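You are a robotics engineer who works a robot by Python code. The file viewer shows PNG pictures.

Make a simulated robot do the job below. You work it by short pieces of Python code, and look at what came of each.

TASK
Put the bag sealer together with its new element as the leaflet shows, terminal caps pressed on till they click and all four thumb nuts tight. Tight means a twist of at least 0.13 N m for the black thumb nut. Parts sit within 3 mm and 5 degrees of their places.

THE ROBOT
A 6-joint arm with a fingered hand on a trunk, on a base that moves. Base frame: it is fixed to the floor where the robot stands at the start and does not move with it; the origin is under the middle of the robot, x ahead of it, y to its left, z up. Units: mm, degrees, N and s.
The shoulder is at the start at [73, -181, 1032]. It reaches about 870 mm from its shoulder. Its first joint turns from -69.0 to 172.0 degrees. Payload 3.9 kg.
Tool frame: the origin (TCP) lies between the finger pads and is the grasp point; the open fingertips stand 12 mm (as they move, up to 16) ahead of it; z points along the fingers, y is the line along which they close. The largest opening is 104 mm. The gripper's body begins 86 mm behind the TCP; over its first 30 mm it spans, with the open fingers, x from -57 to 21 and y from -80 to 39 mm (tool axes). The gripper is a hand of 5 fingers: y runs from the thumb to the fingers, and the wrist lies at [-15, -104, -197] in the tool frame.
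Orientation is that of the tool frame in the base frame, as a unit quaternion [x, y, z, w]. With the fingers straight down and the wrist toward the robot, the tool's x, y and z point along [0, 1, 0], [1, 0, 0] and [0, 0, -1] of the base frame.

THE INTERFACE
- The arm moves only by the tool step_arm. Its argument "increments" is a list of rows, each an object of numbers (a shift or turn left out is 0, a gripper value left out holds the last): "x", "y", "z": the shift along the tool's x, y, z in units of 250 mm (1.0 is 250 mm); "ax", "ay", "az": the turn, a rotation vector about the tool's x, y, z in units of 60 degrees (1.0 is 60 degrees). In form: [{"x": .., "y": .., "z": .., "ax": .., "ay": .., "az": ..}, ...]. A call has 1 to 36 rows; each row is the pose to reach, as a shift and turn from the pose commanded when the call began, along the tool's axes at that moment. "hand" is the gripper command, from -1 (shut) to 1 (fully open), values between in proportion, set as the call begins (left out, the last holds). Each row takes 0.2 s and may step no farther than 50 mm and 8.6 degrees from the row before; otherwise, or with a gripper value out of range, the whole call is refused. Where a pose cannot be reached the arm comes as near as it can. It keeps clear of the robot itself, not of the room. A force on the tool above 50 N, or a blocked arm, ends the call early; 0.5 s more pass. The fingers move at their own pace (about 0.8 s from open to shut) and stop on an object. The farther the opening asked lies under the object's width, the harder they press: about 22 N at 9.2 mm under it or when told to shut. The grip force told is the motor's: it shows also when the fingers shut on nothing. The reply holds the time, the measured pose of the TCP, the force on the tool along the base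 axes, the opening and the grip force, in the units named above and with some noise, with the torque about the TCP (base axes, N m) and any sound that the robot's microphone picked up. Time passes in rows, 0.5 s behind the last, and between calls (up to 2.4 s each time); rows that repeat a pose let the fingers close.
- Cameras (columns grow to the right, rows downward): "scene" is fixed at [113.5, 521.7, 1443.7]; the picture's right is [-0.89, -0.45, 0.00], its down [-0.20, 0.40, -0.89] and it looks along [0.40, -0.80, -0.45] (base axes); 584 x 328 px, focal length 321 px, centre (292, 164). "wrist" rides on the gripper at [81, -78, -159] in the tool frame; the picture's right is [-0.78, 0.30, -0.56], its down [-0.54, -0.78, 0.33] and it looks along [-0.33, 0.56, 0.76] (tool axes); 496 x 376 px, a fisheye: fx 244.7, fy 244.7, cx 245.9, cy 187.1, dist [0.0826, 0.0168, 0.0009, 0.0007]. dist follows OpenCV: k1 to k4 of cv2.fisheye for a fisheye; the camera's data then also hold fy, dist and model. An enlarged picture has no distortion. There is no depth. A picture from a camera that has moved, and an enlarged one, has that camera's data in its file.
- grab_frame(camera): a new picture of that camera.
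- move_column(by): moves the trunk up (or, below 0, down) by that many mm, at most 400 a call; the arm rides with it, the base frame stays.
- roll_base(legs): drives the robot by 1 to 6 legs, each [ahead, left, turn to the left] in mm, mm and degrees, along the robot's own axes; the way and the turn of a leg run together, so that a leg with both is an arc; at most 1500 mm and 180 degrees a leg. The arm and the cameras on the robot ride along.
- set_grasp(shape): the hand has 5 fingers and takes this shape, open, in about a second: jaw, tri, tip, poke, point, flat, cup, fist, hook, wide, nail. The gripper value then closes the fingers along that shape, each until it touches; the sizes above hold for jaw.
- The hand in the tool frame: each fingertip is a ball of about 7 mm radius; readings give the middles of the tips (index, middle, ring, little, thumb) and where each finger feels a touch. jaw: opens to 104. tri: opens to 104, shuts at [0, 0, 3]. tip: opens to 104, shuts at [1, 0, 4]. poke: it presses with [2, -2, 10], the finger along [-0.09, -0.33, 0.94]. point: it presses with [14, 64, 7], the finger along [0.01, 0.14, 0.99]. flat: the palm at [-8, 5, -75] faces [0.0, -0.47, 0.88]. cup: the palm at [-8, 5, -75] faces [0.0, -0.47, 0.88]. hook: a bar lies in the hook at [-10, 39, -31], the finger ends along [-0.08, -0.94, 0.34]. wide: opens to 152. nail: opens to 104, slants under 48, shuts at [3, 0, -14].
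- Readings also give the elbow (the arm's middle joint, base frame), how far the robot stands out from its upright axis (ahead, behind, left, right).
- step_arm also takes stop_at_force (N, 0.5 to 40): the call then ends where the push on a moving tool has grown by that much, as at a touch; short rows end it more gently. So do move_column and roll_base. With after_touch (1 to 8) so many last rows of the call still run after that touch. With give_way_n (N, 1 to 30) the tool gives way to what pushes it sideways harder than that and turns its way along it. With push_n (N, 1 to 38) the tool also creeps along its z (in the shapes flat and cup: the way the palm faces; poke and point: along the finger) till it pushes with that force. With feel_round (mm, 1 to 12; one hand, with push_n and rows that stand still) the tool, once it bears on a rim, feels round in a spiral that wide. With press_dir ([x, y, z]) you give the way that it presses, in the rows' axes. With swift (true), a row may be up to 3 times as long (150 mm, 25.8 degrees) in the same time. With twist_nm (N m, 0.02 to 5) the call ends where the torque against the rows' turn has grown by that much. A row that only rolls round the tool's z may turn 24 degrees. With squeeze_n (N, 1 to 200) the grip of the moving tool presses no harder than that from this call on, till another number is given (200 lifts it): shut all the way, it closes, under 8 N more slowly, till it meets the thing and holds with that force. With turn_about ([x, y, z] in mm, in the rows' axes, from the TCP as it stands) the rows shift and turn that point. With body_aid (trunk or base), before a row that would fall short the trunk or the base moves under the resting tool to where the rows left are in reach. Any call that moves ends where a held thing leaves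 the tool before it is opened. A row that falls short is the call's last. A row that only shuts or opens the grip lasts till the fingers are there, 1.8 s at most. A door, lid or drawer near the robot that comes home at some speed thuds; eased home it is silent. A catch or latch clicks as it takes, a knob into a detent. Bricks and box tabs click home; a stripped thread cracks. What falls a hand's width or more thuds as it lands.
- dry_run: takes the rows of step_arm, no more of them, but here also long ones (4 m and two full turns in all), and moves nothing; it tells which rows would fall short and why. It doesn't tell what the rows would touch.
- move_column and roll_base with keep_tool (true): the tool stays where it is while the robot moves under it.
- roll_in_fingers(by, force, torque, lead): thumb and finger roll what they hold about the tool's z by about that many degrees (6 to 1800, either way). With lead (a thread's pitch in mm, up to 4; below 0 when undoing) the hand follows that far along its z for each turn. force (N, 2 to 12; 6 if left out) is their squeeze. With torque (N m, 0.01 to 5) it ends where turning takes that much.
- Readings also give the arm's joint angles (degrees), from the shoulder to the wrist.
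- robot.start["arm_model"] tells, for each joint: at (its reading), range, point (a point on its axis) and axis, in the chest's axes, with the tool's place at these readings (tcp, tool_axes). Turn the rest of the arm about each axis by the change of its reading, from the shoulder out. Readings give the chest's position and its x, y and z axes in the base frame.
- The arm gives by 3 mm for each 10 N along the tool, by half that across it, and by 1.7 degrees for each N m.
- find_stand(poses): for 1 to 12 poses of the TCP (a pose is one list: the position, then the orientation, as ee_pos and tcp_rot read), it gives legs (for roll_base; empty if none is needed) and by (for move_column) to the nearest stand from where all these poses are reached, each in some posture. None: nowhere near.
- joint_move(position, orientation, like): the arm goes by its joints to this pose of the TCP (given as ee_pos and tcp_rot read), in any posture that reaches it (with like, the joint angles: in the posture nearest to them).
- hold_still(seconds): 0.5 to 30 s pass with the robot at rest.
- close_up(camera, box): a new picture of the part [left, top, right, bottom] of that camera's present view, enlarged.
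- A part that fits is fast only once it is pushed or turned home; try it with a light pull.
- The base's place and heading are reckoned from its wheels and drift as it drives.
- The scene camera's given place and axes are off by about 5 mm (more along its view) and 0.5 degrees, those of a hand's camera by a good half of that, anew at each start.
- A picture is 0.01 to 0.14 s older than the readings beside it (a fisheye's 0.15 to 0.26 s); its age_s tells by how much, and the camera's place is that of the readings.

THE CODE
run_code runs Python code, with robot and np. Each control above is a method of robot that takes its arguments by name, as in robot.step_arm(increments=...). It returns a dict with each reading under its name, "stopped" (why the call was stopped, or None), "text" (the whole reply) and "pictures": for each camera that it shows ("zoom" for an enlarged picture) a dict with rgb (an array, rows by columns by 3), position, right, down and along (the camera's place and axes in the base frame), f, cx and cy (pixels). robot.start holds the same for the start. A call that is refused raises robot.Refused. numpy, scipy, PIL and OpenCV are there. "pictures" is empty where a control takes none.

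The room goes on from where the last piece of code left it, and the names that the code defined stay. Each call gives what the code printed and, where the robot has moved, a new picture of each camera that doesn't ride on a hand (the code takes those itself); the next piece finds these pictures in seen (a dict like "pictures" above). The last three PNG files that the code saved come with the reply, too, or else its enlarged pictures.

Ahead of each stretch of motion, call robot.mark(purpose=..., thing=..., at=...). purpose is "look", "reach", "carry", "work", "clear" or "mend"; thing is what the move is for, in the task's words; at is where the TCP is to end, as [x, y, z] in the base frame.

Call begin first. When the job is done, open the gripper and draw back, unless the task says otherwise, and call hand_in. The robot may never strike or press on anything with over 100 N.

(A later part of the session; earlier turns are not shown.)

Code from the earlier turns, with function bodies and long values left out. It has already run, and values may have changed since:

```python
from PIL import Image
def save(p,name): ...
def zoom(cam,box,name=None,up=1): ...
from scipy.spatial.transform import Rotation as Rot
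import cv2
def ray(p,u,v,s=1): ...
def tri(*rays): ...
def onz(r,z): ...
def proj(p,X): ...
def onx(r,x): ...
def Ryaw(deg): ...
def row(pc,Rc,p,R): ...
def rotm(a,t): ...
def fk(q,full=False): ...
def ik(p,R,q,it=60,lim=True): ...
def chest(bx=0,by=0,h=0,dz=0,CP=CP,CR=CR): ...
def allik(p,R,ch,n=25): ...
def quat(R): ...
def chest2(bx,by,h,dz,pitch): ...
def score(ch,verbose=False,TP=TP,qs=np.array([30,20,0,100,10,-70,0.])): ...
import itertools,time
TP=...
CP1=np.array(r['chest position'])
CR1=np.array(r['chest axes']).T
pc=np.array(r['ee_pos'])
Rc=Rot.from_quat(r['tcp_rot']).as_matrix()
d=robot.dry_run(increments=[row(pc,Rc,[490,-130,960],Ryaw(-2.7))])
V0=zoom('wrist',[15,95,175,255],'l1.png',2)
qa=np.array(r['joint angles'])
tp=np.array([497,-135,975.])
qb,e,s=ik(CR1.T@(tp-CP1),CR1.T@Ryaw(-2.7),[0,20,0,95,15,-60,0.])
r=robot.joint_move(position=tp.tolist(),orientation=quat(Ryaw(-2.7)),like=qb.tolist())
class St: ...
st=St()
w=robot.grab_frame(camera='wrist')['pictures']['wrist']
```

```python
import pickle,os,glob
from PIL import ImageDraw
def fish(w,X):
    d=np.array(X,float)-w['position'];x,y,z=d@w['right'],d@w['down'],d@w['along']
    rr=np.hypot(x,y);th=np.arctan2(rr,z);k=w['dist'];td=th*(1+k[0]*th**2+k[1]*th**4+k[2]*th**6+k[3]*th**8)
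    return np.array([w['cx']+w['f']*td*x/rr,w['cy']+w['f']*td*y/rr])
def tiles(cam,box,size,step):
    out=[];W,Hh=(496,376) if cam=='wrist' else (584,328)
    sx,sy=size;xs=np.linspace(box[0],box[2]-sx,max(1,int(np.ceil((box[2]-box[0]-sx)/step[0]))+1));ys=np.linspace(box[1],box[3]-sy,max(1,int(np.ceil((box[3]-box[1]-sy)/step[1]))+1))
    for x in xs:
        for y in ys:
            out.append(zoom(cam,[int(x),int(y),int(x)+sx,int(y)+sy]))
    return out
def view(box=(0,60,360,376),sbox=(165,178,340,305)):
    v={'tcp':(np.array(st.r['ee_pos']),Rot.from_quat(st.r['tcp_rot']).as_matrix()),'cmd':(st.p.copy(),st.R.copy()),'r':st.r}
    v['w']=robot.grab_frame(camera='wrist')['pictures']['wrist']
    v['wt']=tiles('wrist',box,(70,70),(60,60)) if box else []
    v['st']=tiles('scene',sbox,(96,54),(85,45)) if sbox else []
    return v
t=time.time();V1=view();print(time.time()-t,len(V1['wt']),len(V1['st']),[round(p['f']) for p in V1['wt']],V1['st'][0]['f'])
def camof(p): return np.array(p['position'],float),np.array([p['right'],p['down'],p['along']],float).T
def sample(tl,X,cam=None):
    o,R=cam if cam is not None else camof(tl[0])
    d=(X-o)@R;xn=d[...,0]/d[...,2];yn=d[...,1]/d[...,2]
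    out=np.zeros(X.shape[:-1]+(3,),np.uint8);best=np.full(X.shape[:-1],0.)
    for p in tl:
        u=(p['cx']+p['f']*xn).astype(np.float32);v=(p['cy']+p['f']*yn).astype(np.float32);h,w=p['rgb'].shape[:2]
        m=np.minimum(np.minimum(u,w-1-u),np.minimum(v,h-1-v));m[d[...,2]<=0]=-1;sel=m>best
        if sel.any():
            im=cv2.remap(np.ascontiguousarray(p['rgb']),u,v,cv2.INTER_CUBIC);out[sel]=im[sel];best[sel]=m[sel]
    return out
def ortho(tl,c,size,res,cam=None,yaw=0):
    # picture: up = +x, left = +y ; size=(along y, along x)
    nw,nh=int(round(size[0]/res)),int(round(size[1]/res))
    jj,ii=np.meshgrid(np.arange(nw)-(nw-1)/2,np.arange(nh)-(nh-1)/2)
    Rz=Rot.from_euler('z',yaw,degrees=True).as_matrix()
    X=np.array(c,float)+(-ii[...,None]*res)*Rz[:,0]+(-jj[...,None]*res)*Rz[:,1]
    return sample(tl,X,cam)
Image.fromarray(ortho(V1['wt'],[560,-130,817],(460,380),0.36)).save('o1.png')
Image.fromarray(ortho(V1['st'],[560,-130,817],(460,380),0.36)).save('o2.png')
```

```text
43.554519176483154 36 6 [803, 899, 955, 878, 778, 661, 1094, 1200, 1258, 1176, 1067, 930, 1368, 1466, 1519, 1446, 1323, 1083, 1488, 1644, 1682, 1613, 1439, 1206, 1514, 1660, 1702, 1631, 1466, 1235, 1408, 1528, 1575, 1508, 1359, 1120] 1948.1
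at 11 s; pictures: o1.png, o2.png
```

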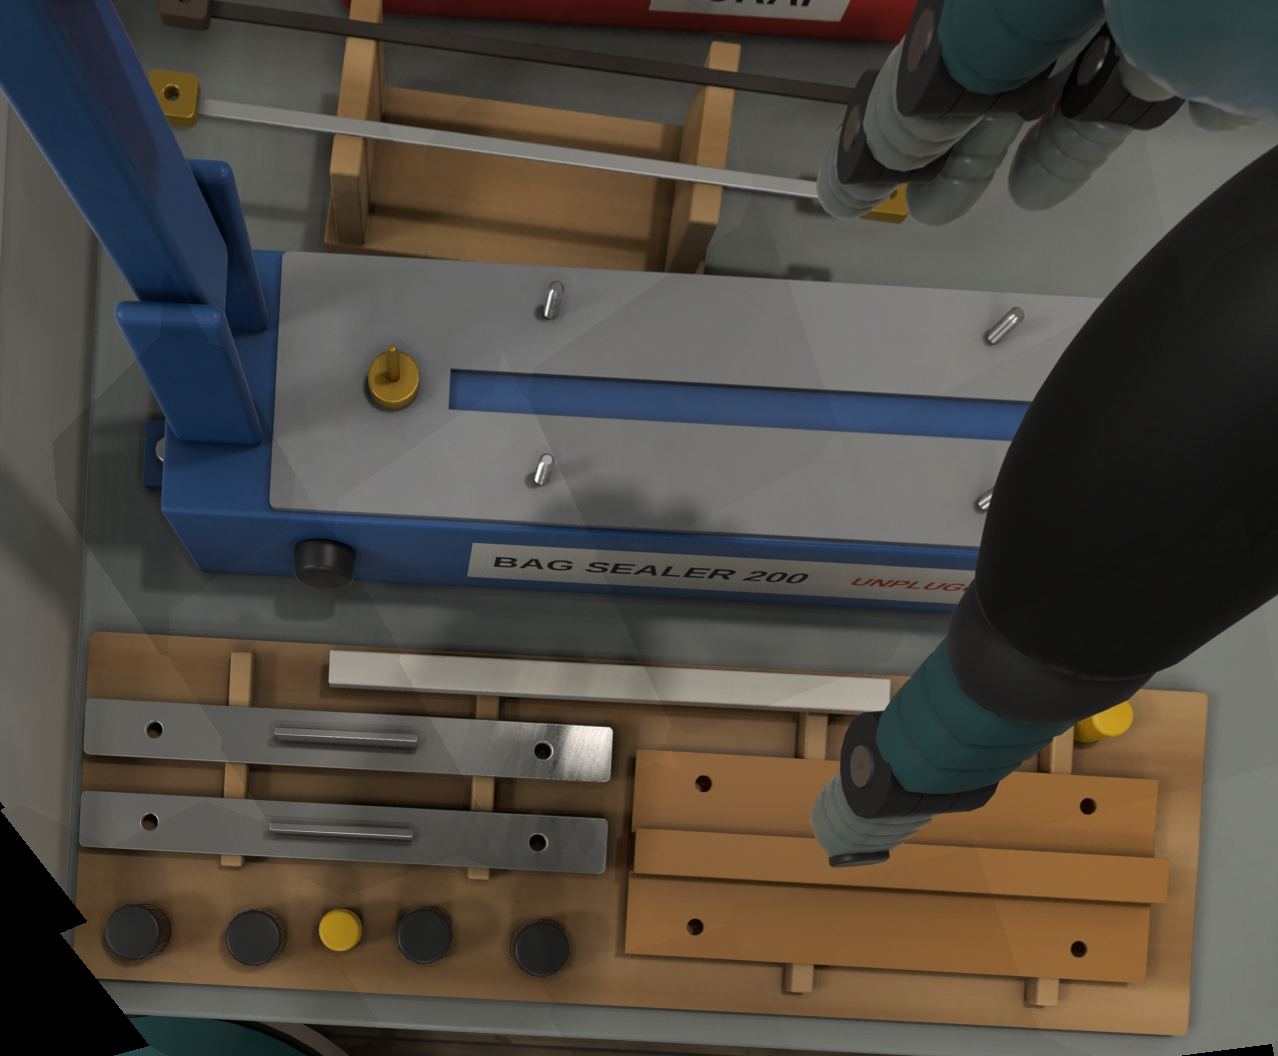

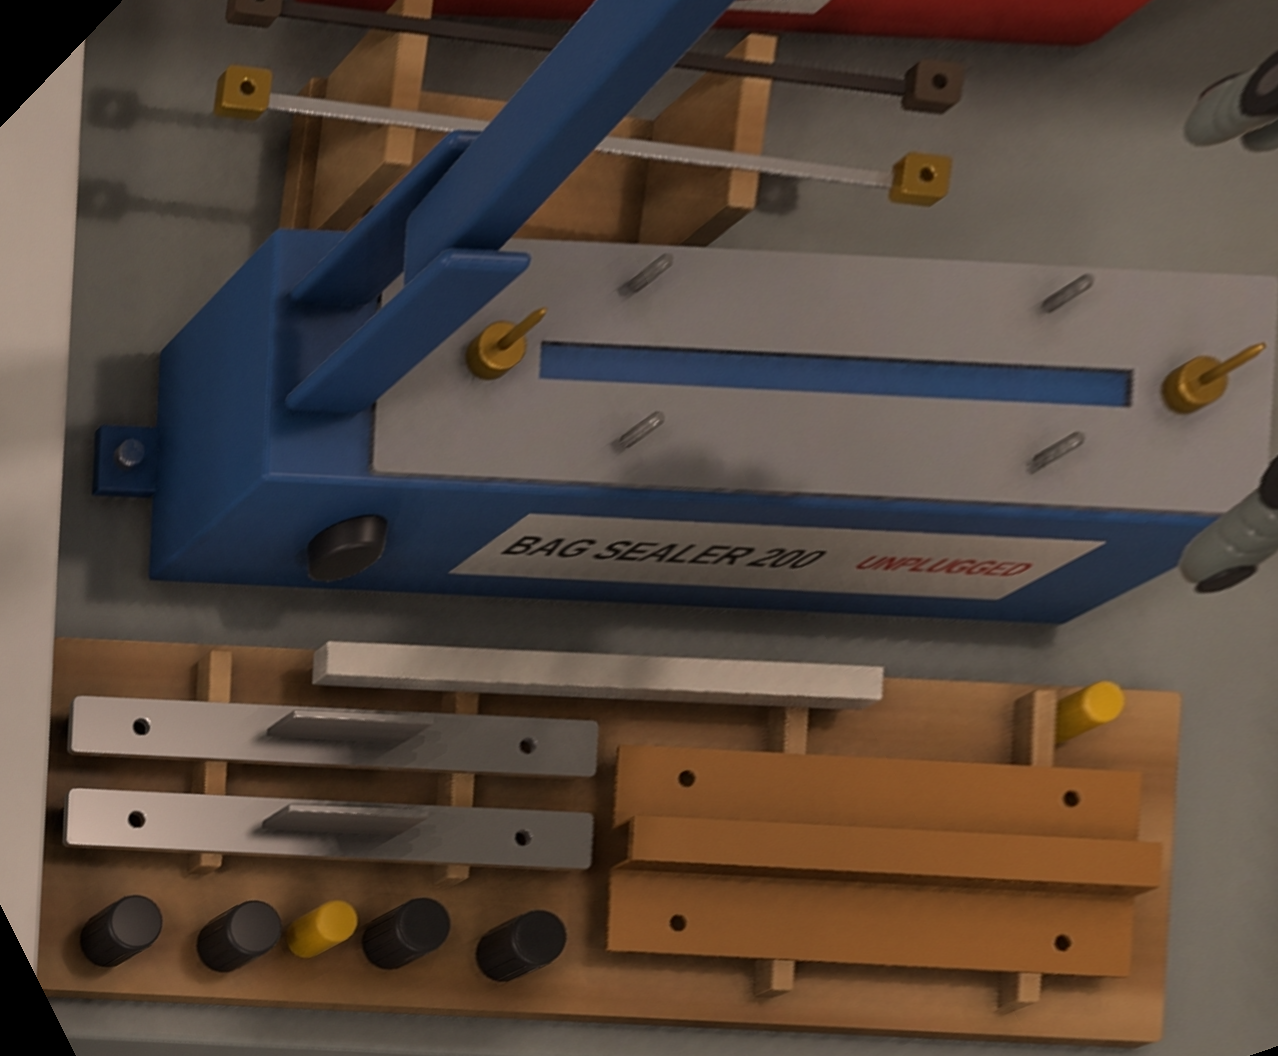

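```python
from scipy.interpolate import CubicSpline, PchipInterpolator
from scipy.spatial.transform import Slerp
def meas(r=None):
    r=r or st.r;return np.array(r['ee_pos'],float),Rot.from_quat(r['tcp_rot']).as_matrix()
def hv(mm): return float(np.clip(mm/52-1,-1,1))
def brief(r):
    print('t',r['time_s'],'pos',r['ee_pos'],'F',r['wrist_force'],'T',r['torque'],'w',r['width'],'g',r['gripper_force'],'stop',r['stopped'])
    ex=[l for l in r['text'].split('\n') if l.split(':')[0] not in('time_s','ee_pos','tcp_rot','wrist_force','torque','width','gripper_force','shape','fingertips','joint angles','elbow','trunk travel left (down, up)','robot x, y, heading','stands out','chest position','chest axes')]
    if ex:print('   ',ex)
def path(wps,vmax=35,wmax=6.5,rad=25,nmin=2):
    # wps: list of (p,R); straight legs with rounded corners, eased speed
    P=[st.p]+[np.array(w[0],float) for w in wps];Rs=[st.R]+[w[1] for w in wps]
    L=[max(np.linalg.norm(P[i+1]-P[i]),np.degrees(Rot.from_matrix(Rs[i].T@Rs[i+1]).magnitude())*vmax/wmax,1e-3) for i in range(len(P)-1)]
    s=np.r_[0,np.cumsum(L)];P=np.array(P);sl=Slerp(s,Rot.from_matrix(np.array(Rs)))
    lin=lambda u:np.array([np.interp(u,s,P[:,k]) for k in range(3)])
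    def pos(u):
        for i in range(1,len(P)-1):
            rr=min(rad,L[i-1]/2,L[i]/2)
            if abs(u-s[i])<rr:
                a=(u-s[i]+rr)/(2*rr);return (1-a)**2*lin(s[i]-rr)+2*a*(1-a)*P[i]+a*a*lin(s[i]+rr)
        return lin(u)
    n=max(nmin,int(np.ceil(s[-1]/vmax))+2)
    while True:
        v=np.minimum(1,np.minimum((np.arange(n)+0.8)/2.2,(n-np.arange(n)-0.5)/2.8));u=np.cumsum(v)/v.sum()*s[-1]
        if np.diff(np.r_[0,u]).max()<=vmax:break
        n+=1
    u[-1]=s[-1]
    return [(pos(x),sl(min(x,s[-1])).as_matrix()) for x in u]
def run(poses,quiet=False,**kw):
    rows=[row(st.p,st.R,p,R) for p,R in poses]
    r=robot.step_arm(increments=rows,**kw);st.r=r
    if r['stopped'] or 'push_n' in kw or 'give_way_n' in kw: st.p,st.R=meas(r)
    else: st.p,st.R=np.array(poses[-1][0],float),poses[-1][1]
    if not quiet:brief(r)
    return r
def go(wps,vmax=35,rad=25,wmax=6.5,hold=0,check=True,**kw):
    ps=path(wps,vmax,wmax,rad);ps+=[ps[-1]]*hold
    if check:
        d=robot.dry_run(increments=[row(st.p,st.R,p,R) for p,R in ps])
        if 'would fall short' in d['text']: raise Exception(d['text'])
    return run(ps,**kw)
r=robot.set_grasp(shape='tri');st.r=r;brief(r)
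r=go([([503,-128,885],Ryaw(-2.8))],hand=hv(24),vmax=22);print(r['fingertips'],r['joint angles'])
V2=view(box=(10,70,370,376))
Image.fromarray(ortho(V2['wt'],[560,-130,817],(460,380),0.36)).save('o1.png')
zoom('scene',[245,165,325,245],'l1.png',2)
```

```text
t 12.0 pos [497.4, -135.1, 975.6] F [0.8, 0.4, -0.3] T [0.01, 0.03, 0.0] w 102.0 g 0.0 stop None
t 13.8 pos [503.7, -127.5, 884.1] F [0.5, 1.0, -0.7] T [-0.01, 0.01, 0.02] w 23.7 g 0.0 stop None
    ["joints allow a turn about the tool's z of: [130.0, -140.0]"]
[[8.8, 19.0, 3.4], [-7.9, 19.6, 3.9], [-24.5, -6.5, -56.2], [-35.0, -8.2, -61.9], [1.0, -20.1, 2.6]] [1.9, 24.6, 0.0, 101.7, 17.7, -65.9, 11.9]
at 14 s; pictures: scene, o1.png, l1.png
```

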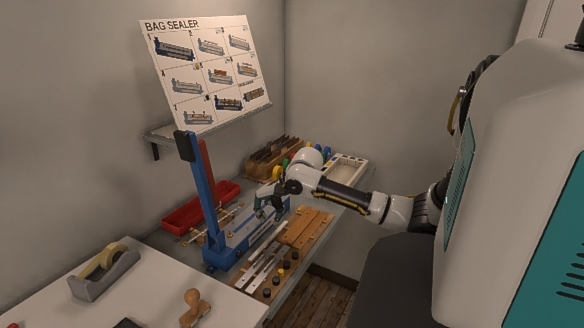

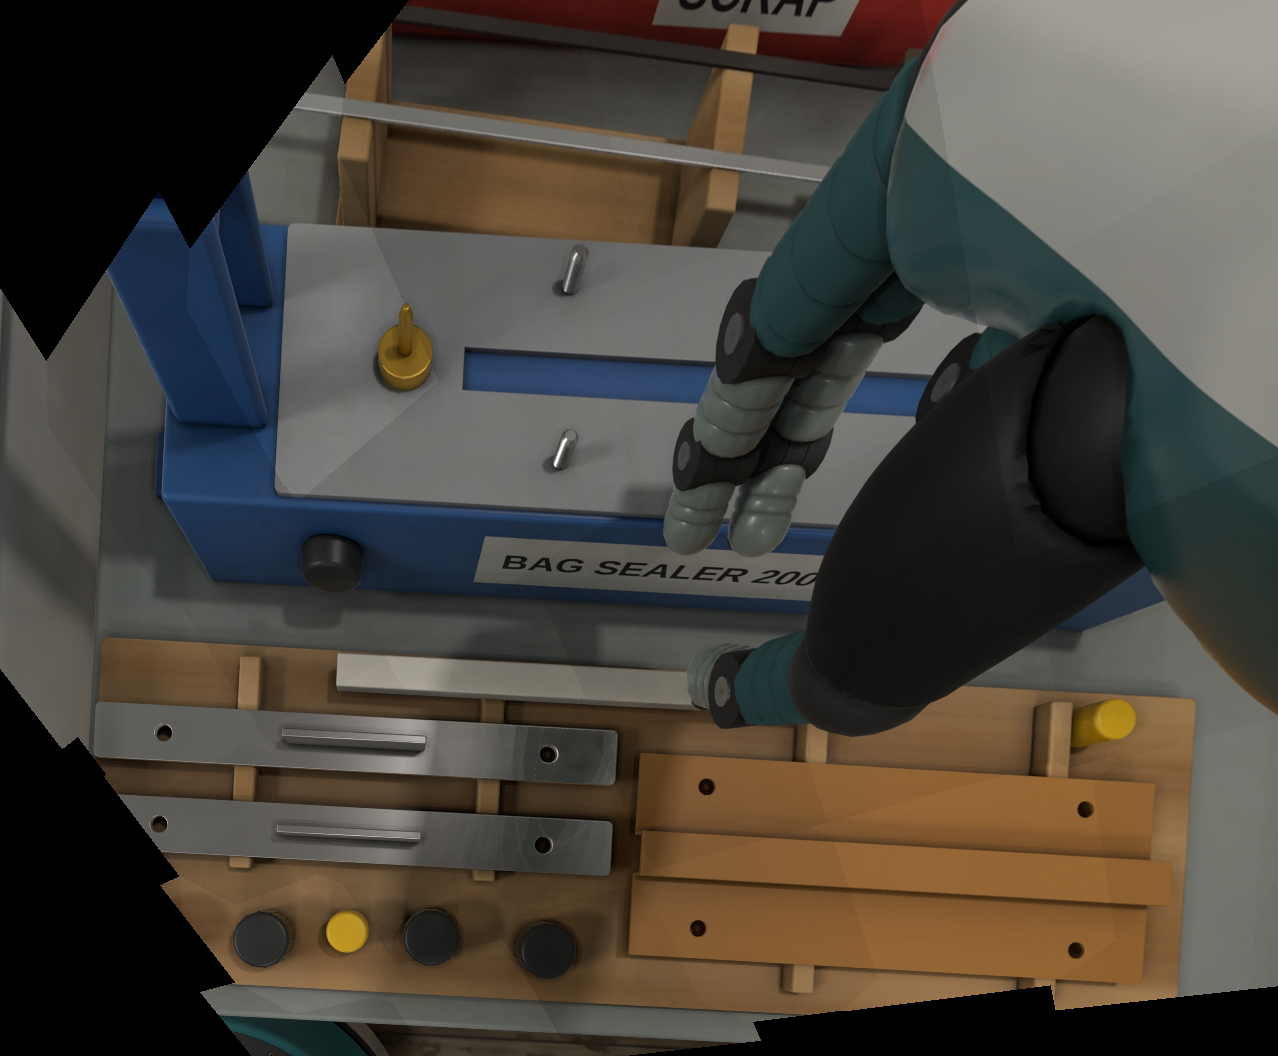

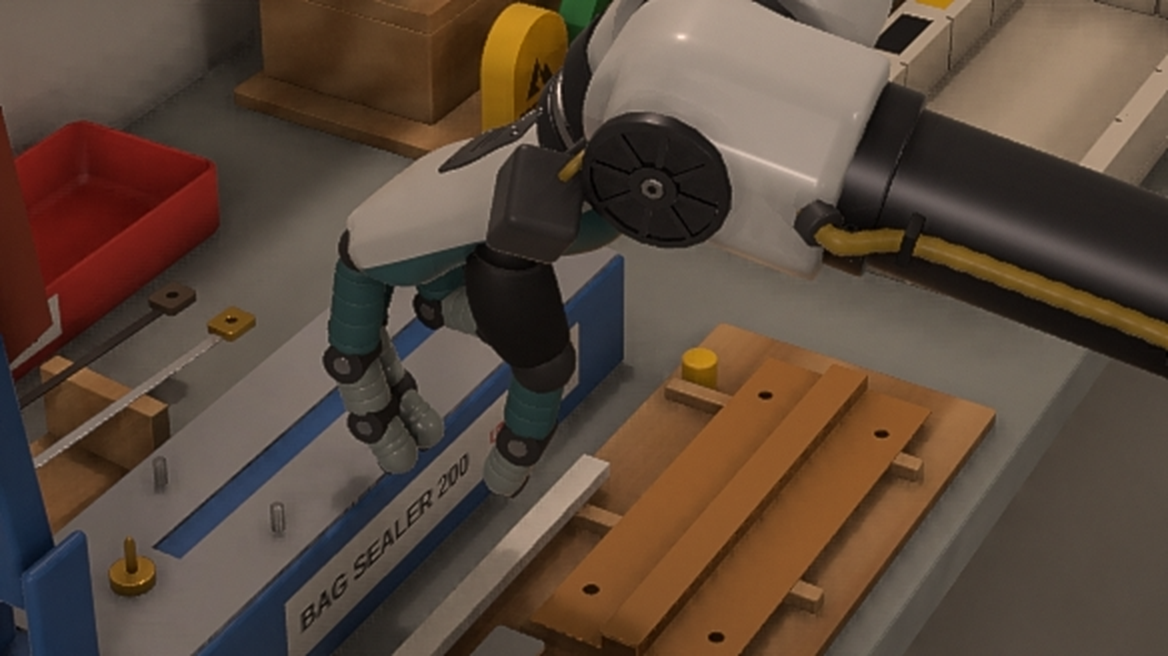

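```python
from scipy.optimize import least_squares
def nrm(cam,X):
    d=(np.array(X,float)-cam[0])@cam[1];return d[...,:2]/d[...,2:3]
def opix(u,v,c=[560,-130,817],res=0.36,cu=638.5,cv=527.5): return np.array([c[0]-(v-cv)*res,c[1]-(u-cu)*res,c[2]])
man={'V1':dict(s1L=(154,729),s1R=(543,750),s2L=(149,822),s2R=(538,843),cLF=(703,783),cLN=(695,927),cRF=(1088,806),cRN=(1078,949),gLF=(451,368),gLN=(449,409),pinL=(393,348),bLF=(330,650),bLN=(329,681),bRF=(891,681),n1=(134,932),n2=(254,938),capL=(340,930),n3=(424,936),n4=(542,948),capR=(1112,717),eL=(172,93),sLF=(556,287),sLN=(546,460),sRF=(1017,313)),
'V2':dict(s1L=(164,733),s1R=(548,754),s2L=(159,824),s2R=(543,845),cLF=(706,787),cLN=(698,928),cRF=(1085,809),cRN=(1076,950),gLF=(465,347),gLN=(463,390),pinL=(406,306),bLF=(338,653),bLN=(337,684),n2=(260,940),capL=(347,932),n3=(431,937),n4=(548,951),capR=(1114,719),sLF=(580,252),sLN=(570,436)),
'S':dict(s1L=(141,726),s1R=(528,745),s2L=(137,819),s2R=(522,838),cLF=(686,778),cLN=(678,923),cRF=(1071,798),cRN=(1062,943),gLF=(542,341),gLN=(540,379),gRF=(1134,369),gRN=(1131,407),pinL=(543,311),pinR=(1261,346),bLF=(328,642),bLN=(327,672),bRF=(884,667),bRN=(882,697),n1=(137,921),n2=(256,926),capL=(338,920),n3=(425,923),n4=(541,936),capR=(1104,702),eL=(247,87),eR=(927,174),sLF=(665,260),sLN=(657,417),sRF=(1087,281),sRN=(1077,439))}
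VW={'V0':dict(tl=[V0],kind='w'),'V1':dict(tl=V1['wt'],kind='w'),'V2':dict(tl=V2['wt'],kind='w'),'S':dict(tl=V1['st'],kind='s')}
for k in VW: VW[k]['nom']=camof(VW[k]['tl'][0])
OBS={k:{n:nrm(VW[k]['nom'],opix(*uv)) for n,uv in man[k].items()} for k in man}
m0=dict(s1L=(308,430),s1R=(521,571),s2L=(257,465),s2R=(477,608),cLF=(594,635),cLN=(529,696),cRF=(775,756),cRN=(722,818),gLF=(598,399),gLN=(585,410),gRF=(849,582),gRN=(838,593),eL=(573,238),eR=(840,468),capL=(316,578),capR=(809,720),n4=(429,655),n3=(365,611),n2=(258,553),n1=(183,507),bLF=(446,461),bRF=(719,646),bRN=(708,658))
OBS['V0']={n:np.array([((u+.5)/2-.5-V0['cx'])/V0['f'],((v+.5)/2-.5-V0['cy'])/V0['f']]) for n,(u,v) in m0.items()}
def apply(cam,d):  # d: shift in camera axes (mm), rotvec in camera axes (deg)
    return cam[0]+cam[1]@d[:3],cam[1]@Rot.from_rotvec(np.radians(d[3:6])).as_matrix()
def rayn(cam,xy):
    d=cam[1]@np.array([xy[0],xy[1],1.]);return cam[0],d/np.linalg.norm(d)
LM={};CAL=dict(m=np.zeros(6),s=np.zeros(6));EXTRA=[]
def ba(sig=0.25,verbose=True):
    names=sorted({n for k in OBS for n in OBS[k] if sum(n in OBS[j] for j in OBS)>=2});wv=[k for k in OBS if VW[k]['kind']=='w']
    for n in names:
        if n not in LM: LM[n]=tri(*[rayn(VW[k]['nom'],OBS[k][n]) for k in OBS if n in OBS[k]])[0]
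    def un(x):
        m,s=x[:6],x[6:12];dv=x[12:12+6*len(wv)].reshape(-1,6);L=dict(zip(names,x[12+6*len(wv):].reshape(-1,3)))
        cams={k:apply(apply(VW[k]['nom'],m),dv[i]) for i,k in enumerate(wv)}
        for k in OBS:
            if VW[k]['kind']=='s':cams[k]=apply(VW[k]['nom'],s)
        return m,s,dv,L,cams
    def f(x,det=False):
        m,s,dv,L,cams=un(x);e=[m/[2.5,2.5,2.5,.3,.3,.3],s/[10,10,10,1,1,1],(dv/[.4,.4,.4,.1,.1,.1]).ravel()];D={}
        for k in OBS:
            for n,xy in OBS[k].items():
                if n in L:
                    o,d=rayn(cams[k],xy);v=L[n]-o;rr=v-d*(v@d);D[k,n]=np.linalg.norm(rr);e.append(rr/(sig*VW[k].get('sg',1)))
        for g in EXTRA:e.append(g(m,s,L,cams))
        return D if det else np.concatenate(e)
    x0=np.r_[CAL['m'],CAL['s'],np.zeros(6*len(wv)),np.concatenate([LM[n] for n in names])]
    so=least_squares(f,x0,loss='soft_l1',f_scale=2,max_nfev=30);m,s,dv,L,cams=un(so.x);CAL.update(m=m,s=s);LM.update(L)
    for k in cams:VW[k]['cam']=cams[k]
    if verbose:
        D=f(so.x,True);print('mount',np.round(m,2).tolist(),'scene',np.round(s,2).tolist());print('dv',np.round(dv,2).tolist())
        print({k:round(float(np.mean([v for (a,b),v in D.items() if a==k])),2) for k in OBS},'worst',[(k,round(v,2)) for k,v in sorted(D.items(),key=lambda t:-t[1])[:6]])
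VW['V0']['sg']=2
ba()
for n in LM:print(n,LM[n])
print(np.linalg.norm(LM['s1L']-LM['s1R']),np.linalg.norm(LM['cLF']-LM['cRF']),np.linalg.norm(LM['cLF']-LM['cLN']),np.linalg.norm(LM['eL']-LM['eR']))
```

```text
mount [-0.24, -0.28, -0.11, -0.18, 0.04, -0.37] scene [0.82, 0.19, 2.23, 0.11, 0.29, -0.16]
dv [[0.17, 0.81, 1.35, 0.01, 0.01, -0.05], [-0.18, -0.83, -0.91, 0.06, 0.01, -0.05], [0.0, -0.0, -0.09, -0.09, -0.01, 0.07]]
{'V1': 0.15, 'V2': 0.17, 'S': 0.12, 'V0': 0.55} worst [(('V0', 's2L'), np.float64(0.92)), (('V0', 'n3'), np.float64(0.91)), (('V0', 'n2'), np.float64(0.88)), (('V0', 'gRF'), np.float64(0.84)), (('V0', 'bRN'), np.float64(0.78)), (('V0', 'n1'), np.float64(0.77))]
bLF [513.2 -21.5 819.6]
bLN [502.3 -21.2 819.5]
bRF [ 503.3 -220.9  820.3]
bRN [ 492.8 -220.5  820. ]
cLF [ 467.4 -156.2  814. ]
cLN [ 415.3 -153.6  813.9]
cRF [ 459.8 -296.   814.3]
cRN [ 407.8 -293.   814.1]
capL [413.8 -25.2 819.4]
capR [ 491.  -299.8  820.3]
eL [686.8  28.4 844.9]
eR [ 657.2 -206.   845.1]
gLF [591.3 -62.5 855.8]
gLN [578.8 -62.1 855.5]
gRF [ 581.2 -262.7  856.2]
gRN [ 568.6 -261.7  856.3]
n1 [413.   47.6 820.1]
n2 [410.9   5.3 820.6]
n3 [412.  -55.3 820.6]
n4 [407.5 -97.1 820.4]
pinL [586.1 -44.6 874.3]
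s1L [485.8  42.2 814.9]
s1R [478.9 -97.9 815. ]
s2L [452.5  43.8 815.1]
s2R [445.5 -96.2 814.7]
sLF [610.2 -93.9 865.5]
sLN [558.  -91.2 865.6]
sRF [ 602.4 -233.1  866.7]
140.27972826988398 139.99520528527376 52.165995208521046 236.2241716751378
at 14 s; pictures: none, as the robot has not moved
```

```python
Z=zoom('scene',[245,165,325,245])
def scam(p): return apply(camof(p),CAL['s'])
def wcam(p): return apply(camof(p),CAL['m'])
def pn(p,u,v,s=2): return np.array([((u+.5)/s-.5-p['cx'])/p['f'],((v+.5)/s-.5-p['cy'])/p['f']])
pm,Rm=meas()
for n,a,b in [('PIP disc',(735,327),(343,367)),('DIP disc',(685,456),(367,428)),('thumb disc',(722,691),(516,448)),('index tip',(689,528),(396,454)),('middle tip',(756,530),(424,428))]:
    x,e=tri(rayn(VW['V2']['cam'],nrm(VW['V2']['nom'],opix(*a))),rayn(scam(Z),pn(Z,*b)));print(n,Rm.T@(x-pm),np.round(e,1))
def persp(tl,cam,c,size,res):
    # upright virtual view from the camera, centred on c
    c=np.array(c,float);a=c-cam[0];a/=np.linalg.norm(a);rt=np.cross(a,[0,0,1.]);rt/=np.linalg.norm(rt);dn=np.cross(a,rt)
    nw,nh=int(round(size[0]/res)),int(round(size[1]/res));jj,ii=np.meshgrid(np.arange(nw)-(nw-1)/2,np.arange(nh)-(nh-1)/2)
    return sample(tl,c+jj[...,None]*res*rt+ii[...,None]*res*dn,cam),(c,rt,dn,res,nw,nh,cam)
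def ppix(g,X):
    c,rt,dn,res,nw,nh,cam=g;a=np.cross(rt,dn);X=np.atleast_2d(X);d=X-cam[0];Y=cam[0]+d*((c-cam[0])@a/(d@a))[:,None]-c
    return np.c_[Y@rt/res+(nw-1)/2,Y@dn/res+(nh-1)/2]
def pray(g,u,v):
    c,rt,dn,res,nw,nh,cam=g;d=c+(u-(nw-1)/2)*res*rt+(v-(nh-1)/2)*res*dn-cam[0];return cam[0],d/np.linalg.norm(d)
def sheet(ims,cols,name):
    h=max(i.shape[0] for i in ims);w=max(i.shape[1] for i in ims);rows=-(-len(ims)//cols);o=np.zeros((rows*h,cols*w,3),np.uint8)
    for k,i in enumerate(ims):o[k//cols*h:k//cols*h+i.shape[0],k%cols*w:k%cols*w+i.shape[1]]=i
    Image.fromarray(o).save(name)
def gam(im,g=0.7): return (255*(im/255.)**g).astype(np.uint8)
ims=[]
for c in (LM['pinL']-[0,0,9],(LM['gLF']+LM['gLN'])/2,(LM['bLF']+LM['bLN'])/2,LM['sLN']-[0,0,5]):
    for k in ('V2','S'):ims.append(gam(persp(VW[k]['tl'],VW[k]['cam'],c,(30,30),0.1)[0]))
for c in (LM['eL'],LM['cLN']):
    for k in ('V1','S'):ims.append(gam(persp(VW[k]['tl'],VW[k]['cam'],c,(30,30),0.1)[0]))
sheet(ims,4,'o1.png')
```

```text
PIP disc [ 20.8  34.3 -36.4] [1. 1.]
DIP disc [ 18.3  27.  -11.2] [0.5 0.5]
thumb disc [  9.6 -29.3 -17.5] [0.2 0.2]
index tip [10.1 19.9  3.4] [0.6 0.6]
middle tip [-7.2 19.8  2.9] [0.3 0.3]
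at 14 s; pictures: o1.png
```

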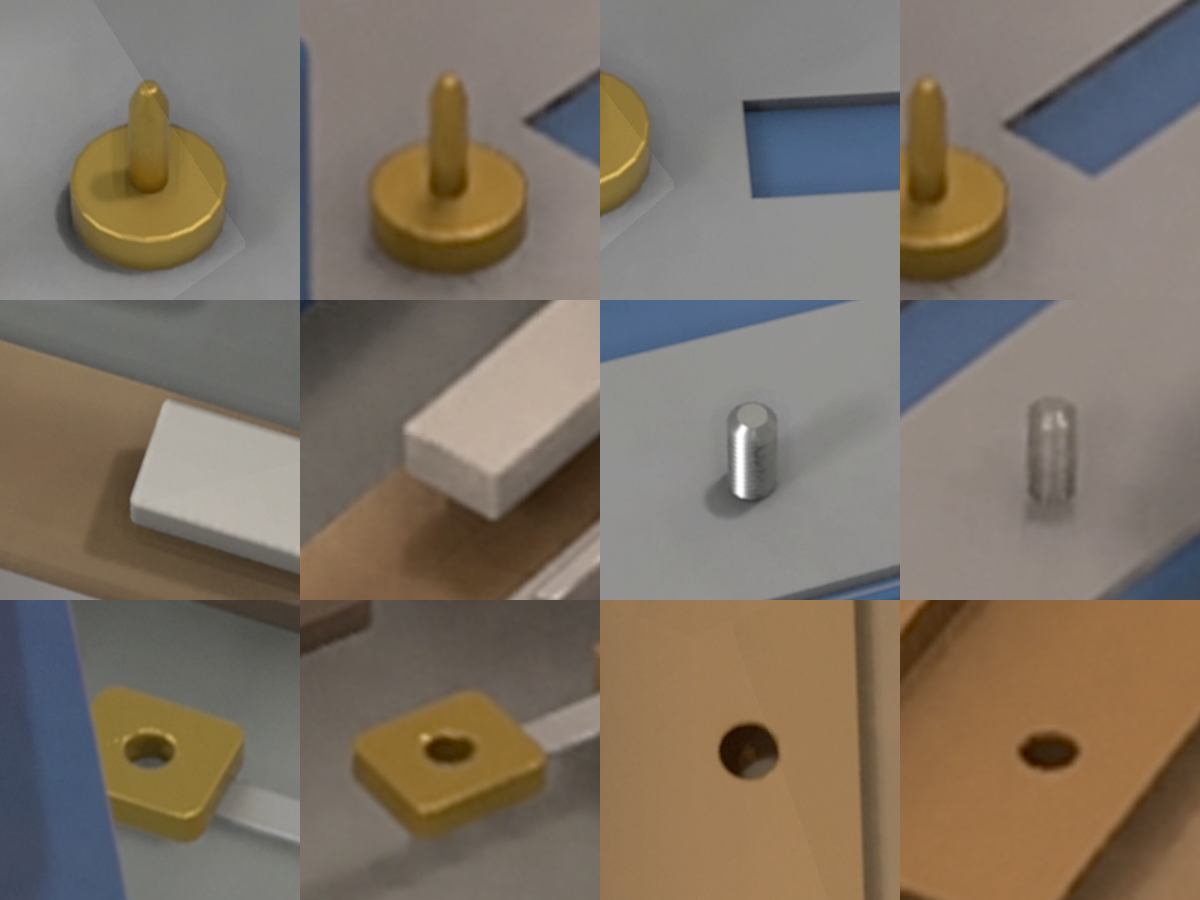

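```python
def toolortho(tl,cam,pm,Rm,xt,yr=(-60,60),zr=(-95,20),res=0.2):
    yy,zz=np.meshgrid(np.arange(yr[1],yr[0],-res),np.arange(zr[0],zr[1],res))
    X=pm+np.stack([np.full_like(yy,xt),yy,zz],-1)@Rm.T
    im=gam(sample(tl,X,cam));im=np.ascontiguousarray(im)
    for y in range(yr[0],yr[1],10):
        u=int((yr[1]-y)/res);cv2.line(im,(u,0),(u,im.shape[0]),(255,255,0) if y==0 else (150,150,150),1);cv2.putText(im,str(y),(u+2,12),0,0.4,(255,255,0))
    for z in range(zr[0]//10*10+10,zr[1],10):
        v=int((z-zr[0])/res);cv2.line(im,(0,v),(im.shape[1],v),(255,255,0) if z==0 else (150,150,150),1);cv2.putText(im,str(z),(2,v-2),0,0.4,(255,255,0))
    return im
Z2=tiles('scene',(245,180,310,235),(96,54),(85,45))
sheet([toolortho(V2['wt'],VW['V2']['cam'],pm,Rm,10),toolortho(V2['wt'],VW['V2']['cam'],pm,Rm,-7.5),toolortho([Z],scam(Z),pm,Rm,10),toolortho([Z],scam(Z),pm,Rm,-7.5)],2,'o1.png')
Image.fromarray(ortho(V2['wt'],[560,-90,855],(140,120),0.15,VW['V2']['cam'],-2.85)).save('o2.png')
```

```text
at 14 s; pictures: o1.png, o2.png
```

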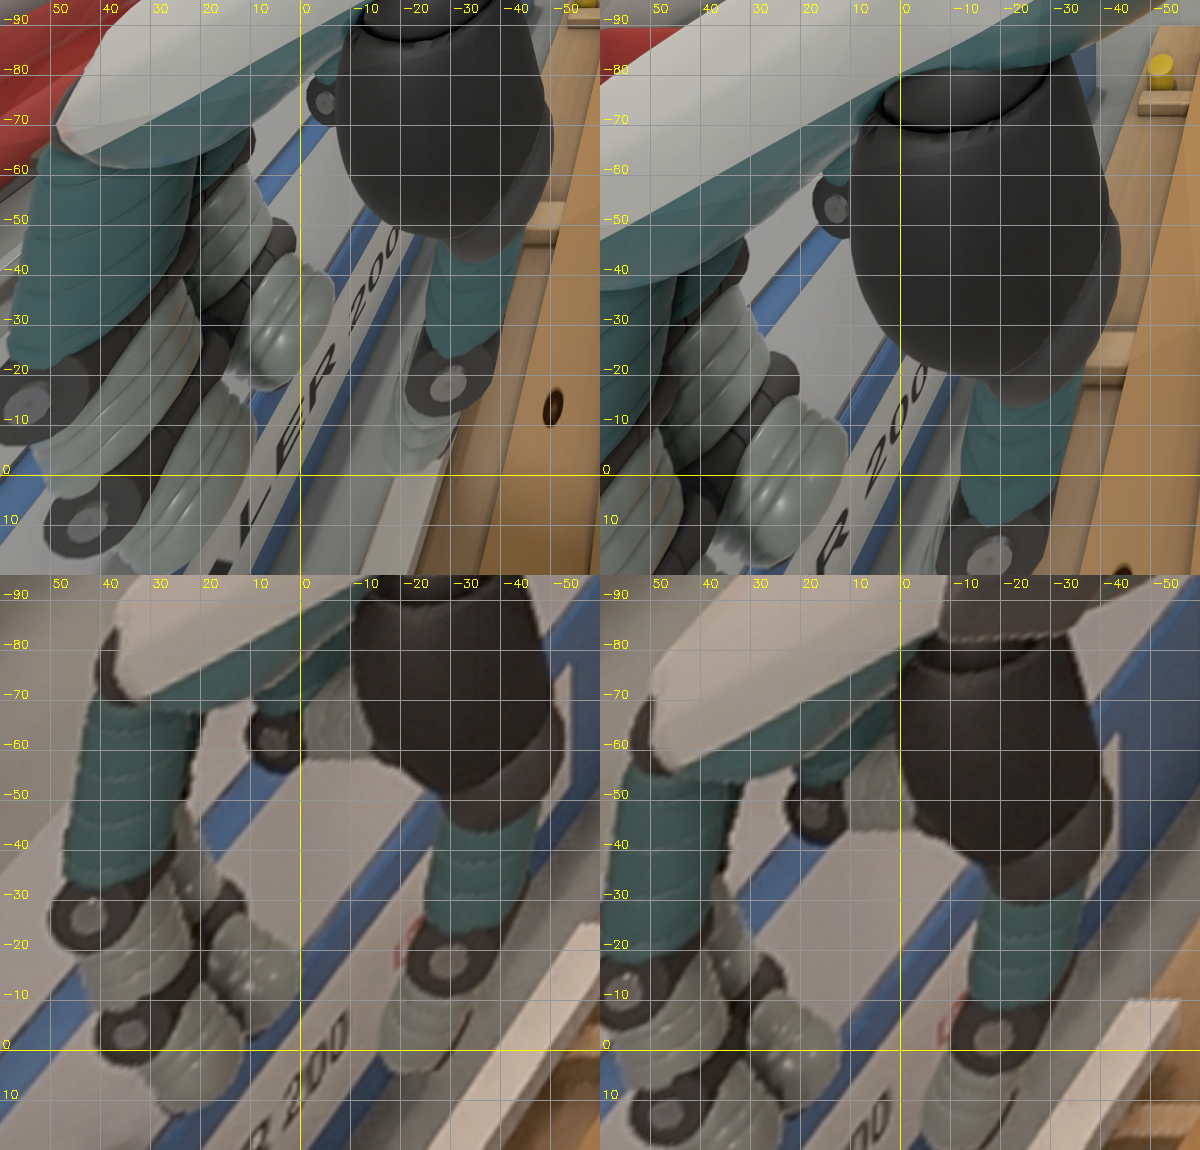

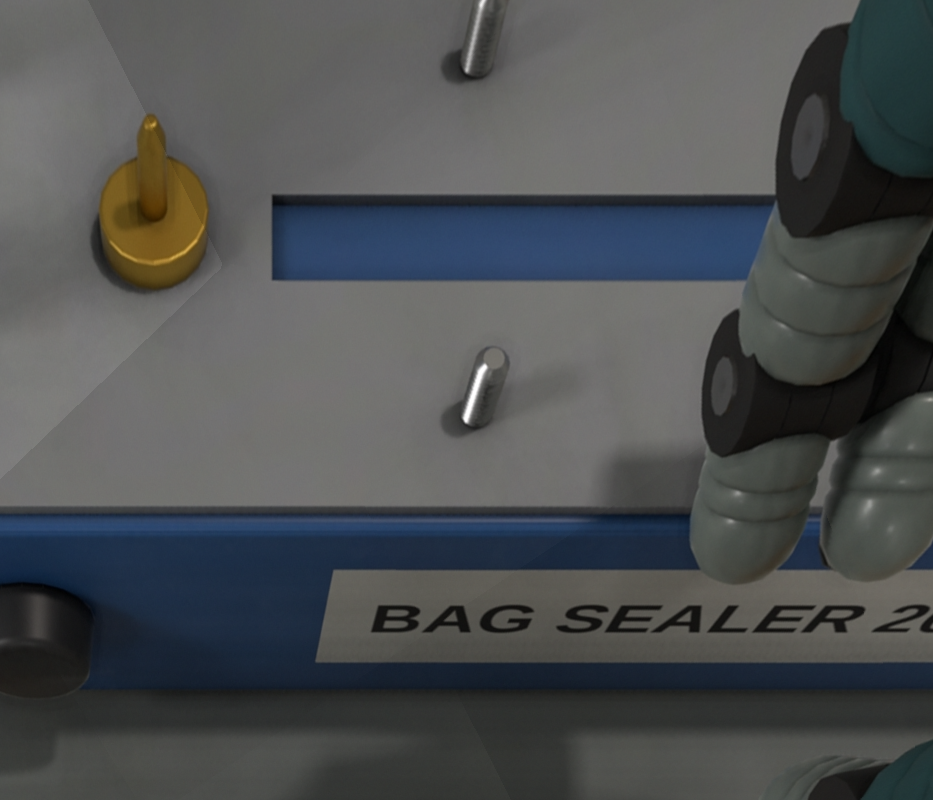

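```python
def Rt(yaw,tilt=0,pitch=0): return Ryaw(yaw)@Rot.from_euler('x',-tilt,degrees=True).as_matrix()@Rot.from_euler('y',pitch,degrees=True).as_matrix()
def tips(r=None):
    r=r or st.r;p,R=meas(r);return p+np.array(r['fingertips'])@R.T
r=robot.set_grasp(shape='tip');st.r=r;brief(r);print(r['fingertips'])
r=go([([497,-128,862],Rt(-2.8,6)),([498,-129,840],Rt(-2.8,6))],hand=hv(19),vmax=9,hold=0);print(r['fingertips'],tips())
V3=view(box=(20,90,330,376),sbox=(200,195,330,290))
V3['cam']=wcam(V3['wt'][0])
Image.fromarray(ortho(V3['wt'],[500,-100,820],(260,160),0.22,V3['cam'])).save('o1.png')
Image.fromarray(gam(persp(V3['st'],scam(V3['st'][0]),[510,-125,845],(160,120),0.16)[0])).save('o2.png')
```

```text
t 14.7 pos [503.6, -127.6, 884.3] F [-0.4, 0.0, 0.3] T [0.0, -0.02, 0.01] w 102.7 g 0.0 stop None
[[0.6, 58.2, 2.2], [-8.8, -3.2, -44.0], [-24.5, -6.5, -56.2], [-35.0, -8.2, -61.9], [0.4, -58.3, 2.3]]
t 16.9 pos [497.4, -129.3, 841.4] F [-0.3, 0.5, -0.9] T [-0.04, 0.01, 0.01] w 16.2 g 0.1 stop None
    ["joints allow a turn about the tool's z of: [170.0, -160.0]"]
[[-0.8, 15.1, 5.3], [-8.9, -3.5, -47.8], [-24.5, -6.5, -56.2], [-35.0, -8.2, -61.9], [0.2, -17.8, 2.7]] [[ 512.9 -130.8  837.6]
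 [ 488.7 -137.8  888.6]
 [ 484.1 -153.2  896.6]
 [ 481.4 -163.6  902.1]
 [ 480.  -128.3  836.9]]
at 17 s; pictures: scene, o1.png, o2.png
```

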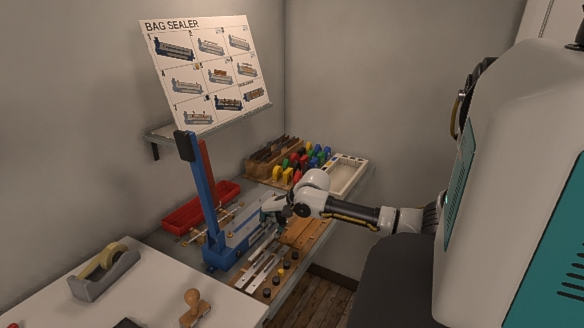

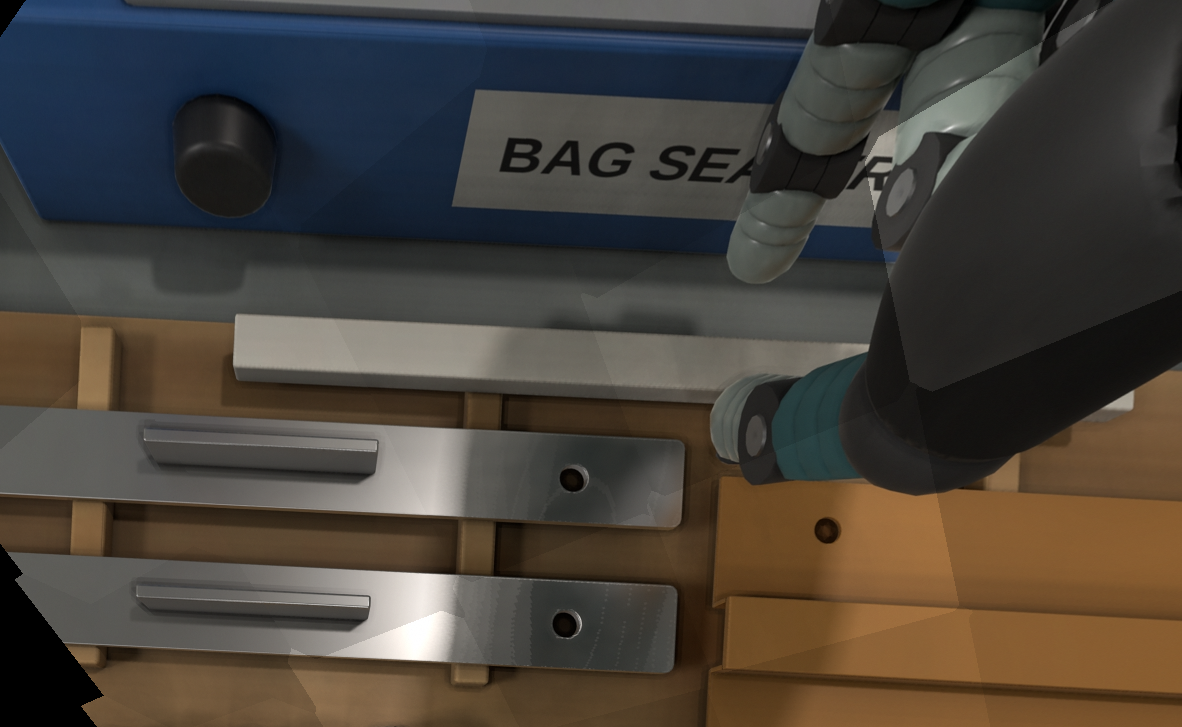

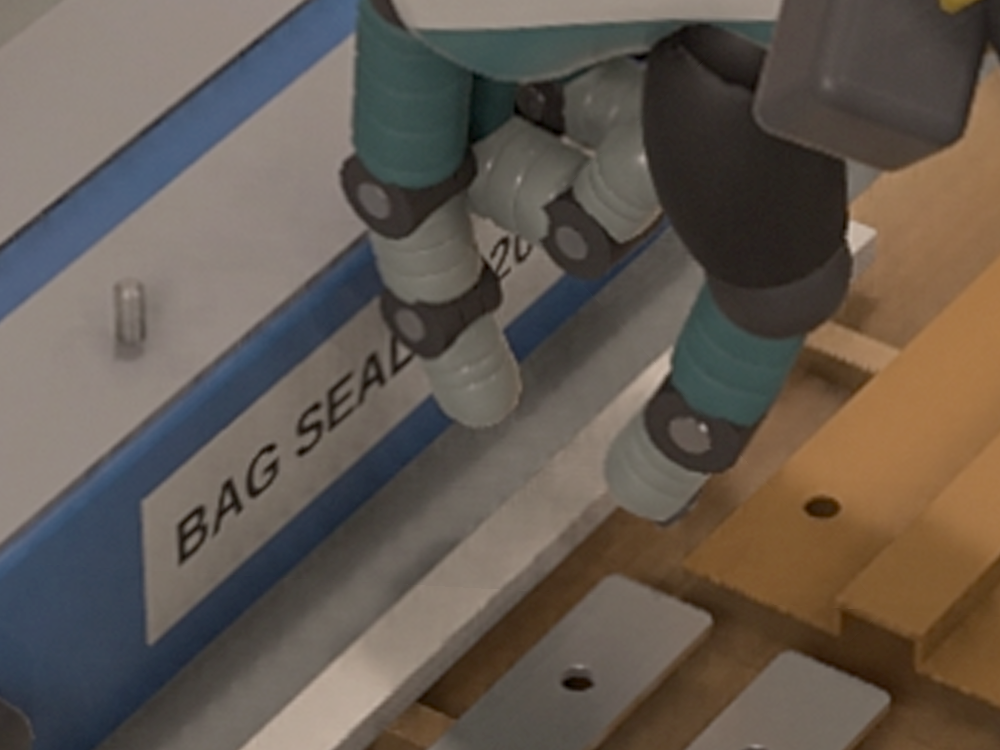

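```python
from scipy.ndimage import gaussian_filter1d
def Rz(d): return Rot.from_euler('z',d,degrees=True).as_matrix()
def seg(a,b,step=4,m=1.5):
    a=np.array(a,float);b=np.array(b,float);L=np.linalg.norm(b-a);t=(b-a)/L;n=max(2,int((L-2*m)/step)+1)
    return a+np.linspace(m,L-m,n)[:,None]*t,np.tile(t,(n,1))
def circ(c,r,n=20,a0=0,a1=360):
    a=np.radians(a0+(np.arange(n)+.5)/n*(a1-a0));return np.array(c,float)+r*np.c_[np.cos(a),np.sin(a),0*a],np.c_[-np.sin(a),np.cos(a),0*a]
def sil(c,r,z0,z1,o,step=1.0):
    c=np.array(c,float);d=o[:2]-c[:2];D=np.linalg.norm(d);a=np.arctan2(d[1],d[0]);b=np.arccos(r/D)
    return [seg([c[0]+r*np.cos(a+s*b),c[1]+r*np.sin(a+s*b),z0],[c[0]+r*np.cos(a+s*b),c[1]+r*np.sin(a+s*b),z1],step,0) for s in (1,-1)]
def rect(u0,u1,v0,v1,z,step=4,sstep=1.5,m=1.5): return [seg([u0,v0,z],[u0,v1,z],step,m),seg([u1,v0,z],[u1,v1,z],step,m),seg([u0,v0,z],[u1,v0,z],sstep,m),seg([u0,v1,z],[u1,v1,z],sstep,m)]
def cat(l): return np.vstack([a for a,b in l]),np.vstack([b for a,b in l])
def detect(tl,cam,X,T,rng,minst=6):
    o,R=cam;D=X-o;dist=np.linalg.norm(D,axis=1,keepdims=True);N=np.cross(D/dist,T);nn=np.linalg.norm(N,axis=1,keepdims=True);N/=nn
    ts=np.arange(-rng-.5,rng+.501,0.05);off=np.full(len(X),np.nan);stg=np.zeros(len(X))
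    xy=nrm(cam,X);best=np.full(len(X),-1);bm=np.full(len(X),8.)
    for i,p in enumerate(tl):
        u=p['cx']+p['f']*xy[:,0];v=p['cy']+p['f']*xy[:,1];h,w=p['rgb'].shape[:2];m=np.minimum(np.minimum(u,w-1-u),np.minimum(v,h-1-v));s=m>bm;best[s]=i;bm[s]=m[s]
    for i in set(best)-{-1}:
        p=tl[i];idx=np.where(best==i)[0];prof=0
        for a in (-.4,-.2,0,.2,.4):
            q=nrm(cam,X[idx,None]+a*T[idx,None]+ts[None,:,None]*N[idx,None])
            prof=prof+cv2.remap(p['rgb'].astype(np.float32),(p['cx']+p['f']*q[...,0]).astype(np.float32),(p['cy']+p['f']*q[...,1]).astype(np.float32),cv2.INTER_CUBIC,borderMode=cv2.BORDER_REPLICATE)/5
        g=np.linalg.norm(gaussian_filter1d(prof,2.5,axis=1,order=1),axis=2)/0.05
        pk=np.zeros_like(g,bool);pk[:,1:-1]=(g[:,1:-1]>=g[:,:-2])&(g[:,1:-1]>g[:,2:]);pk&=np.abs(ts)[None]<=rng
        sc=np.where(pk,g*np.exp(-.5*(ts/(0.7*rng))**2),0);j=sc.argmax(1);k=np.arange(len(idx));ok=(sc[k,j]>0)&(g[k,j]>minst)
        j=np.clip(j,1,len(ts)-2);den=g[k,j-1]-2*g[k,j]+g[k,j+1];sub=np.where(den<0,.5*(g[k,j-1]-g[k,j+1])/np.minimum(den,-1e-9),0)
        off[idx[ok]]=(ts[j]+sub*.05)[ok];stg[idx]=g[k,j]
    ok=~np.isnan(off)&(nn[:,0]>0.25)
    return ok,nrm(cam,X+np.nan_to_num(off)[:,None]*N),stg
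def eres(cam,X,T,xy):
    o,R=cam;d=np.c_[xy,np.ones(len(xy))]@R.T;d/=np.linalg.norm(d,axis=1,keepdims=True);N=np.cross(d,T);N/=np.linalg.norm(N,axis=1,keepdims=True)
    return np.einsum('ij,ij->i',X-o,N)
def fit(fn,x0,prior,rngs=(1.5,0.9,0.6,0.45),minst=14,verbose=True,xp=None):
    # fn(x)-> list of (tiles,cam,X,T)
    x=np.array(x0,float);xp=x.copy() if xp is None else np.array(xp,float);prior=np.array(prior,float)
    for rg in rngs:
        det=[detect(tl,cam,X,T,rg,minst) for tl,cam,X,T in fn(x)]
        def f(y): return np.concatenate([eres(cam,X[d[0]],T[d[0]],d[1][d[0]])/0.12 for (tl,cam,X,T),d in zip(fn(y),det)]+[(y-xp)/prior]*3)
        so=least_squares(f,x,loss='cauchy',f_scale=max(1,rg*2),max_nfev=15,diff_step=None,x_scale=prior);x=so.x
    if verbose:
        print('fit',[(int(d[0].sum()),len(X),round(float(np.median(np.abs(eres(cam,X[d[0]],T[d[0]],d[1][d[0]])))),2) if d[0].any() else None) for (tl,cam,X,T),d in zip(fn(x),det)])
    fit.sd=np.sqrt(np.diag(np.linalg.pinv(so.jac.T@so.jac)))
    return x
def overlay(tl,cam,c,size,res,Xs,cols=((255,0,0),(0,255,0),(0,255,255),(255,255,0)),g=0.7):
    im,gm=persp(tl,cam,c,size,res);im=np.ascontiguousarray(gam(im,g))
    for X,col in zip(Xs,cols):
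        for u,v in ppix(gm,X):
            if 0<=u<im.shape[1] and 0<=v<im.shape[0]:cv2.circle(im,(int(round(u*8)),int(round(v*8))),9,col,-1,cv2.LINE_AA,3)
    return im
def pose6(x): return np.array(x[:3]),Rz(x[3])@Rot.from_rotvec(np.radians([x[4],x[5],0])).as_matrix()
def place(model,P,cam):
    p,R=P;X,T=model(R.T@(cam[0]-p));return p+X@R.T,T@R.T
SD=dict(gw=6.25,gl=100.5,pw=40,pl=156,pr=-146)
def sealer(o,d=None,groove=True,studs=True,pins=True,collar=True):
    d=d or SD;l=[]
    if groove:l+=rect(-d['gw'],d['gw'],-d['gl'],d['gl'],0)
    l+=rect(-d['pw'],d['pw'],d['pr'],d['pl'],0,5,3,3)[1:]
    for v in (-118,118):
        if pins:l+=sil([0,v,0],2,7,14,o)
        if collar:l+=sil([0,v,0],8,1,4,o)
    if studs:
        for u in (-26,26):
            for v in (-70,70):l+=sil([u,v,0],2.5,2,9,o)
    return cat(l)
c=np.mean([LM[k] for k in('gLF','gLN','gRF','gRN')],0)
def fn(x):
    d=dict(zip(SD,x[6:11]));out=[]
    for i,k in enumerate(('V1','V2','S')):
        cam=apply(VW[k]['cam'],x[11+6*i:17+6*i]);out.append((VW[k]['tl'],cam,*place(lambda o:sealer(o,d),pose6(x),cam)))
    return out
x=fit(fn,[*c,-2.85,0,0,*SD.values(),*[0]*18],[2,2,2,.5,.05,.05,1,1,1,2,2]+[.3,.3,.3,.05,.05,.05]*3,rngs=(2,1.2,.8,.5))
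print(np.round(x,2).tolist());XS=x
o=fn(x)
sheet([overlay(o[i][0],o[i][1],c+[0,dy,0],(150,70),0.25,[o[i][2]]) for i in range(3) for dy in (90,-90)],2,'o1.png')
```

```text
Traceback (most recent call last):
  File "code23", line 72, in <module>
    x=fit(fn,[*c,-2.85,0,0,*SD.values(),*[0]*18],[2,2,2,.5,.05,.05,1,1,1,2,2]+[.3,.3,.3,.05,.05,.05]*3,rngs=(2,1.2,.8,.5))
  File "code23", line 40, in fit
    so=least_squares(f,x,loss='cauchy',f_scale=max(1,rg*2),max_nfev=15,diff_step=None,x_scale=prior);x=so.x
  File "code23", line 39, in f
    def f(y): return np.concatenate([eres(cam,X[d[0]],T[d[0]],d[1][d[0]])/0.12 for (tl,cam,X,T),d in zip(fn(y),det)]+[(y-xp)/prior]*3)
                                              ~^^^^^^
IndexError: boolean index did not match indexed array along axis 0; size of axis is 334 but size of corresponding boolean axis is 336
at 17 s; pictures: none, as the robot has not moved
```

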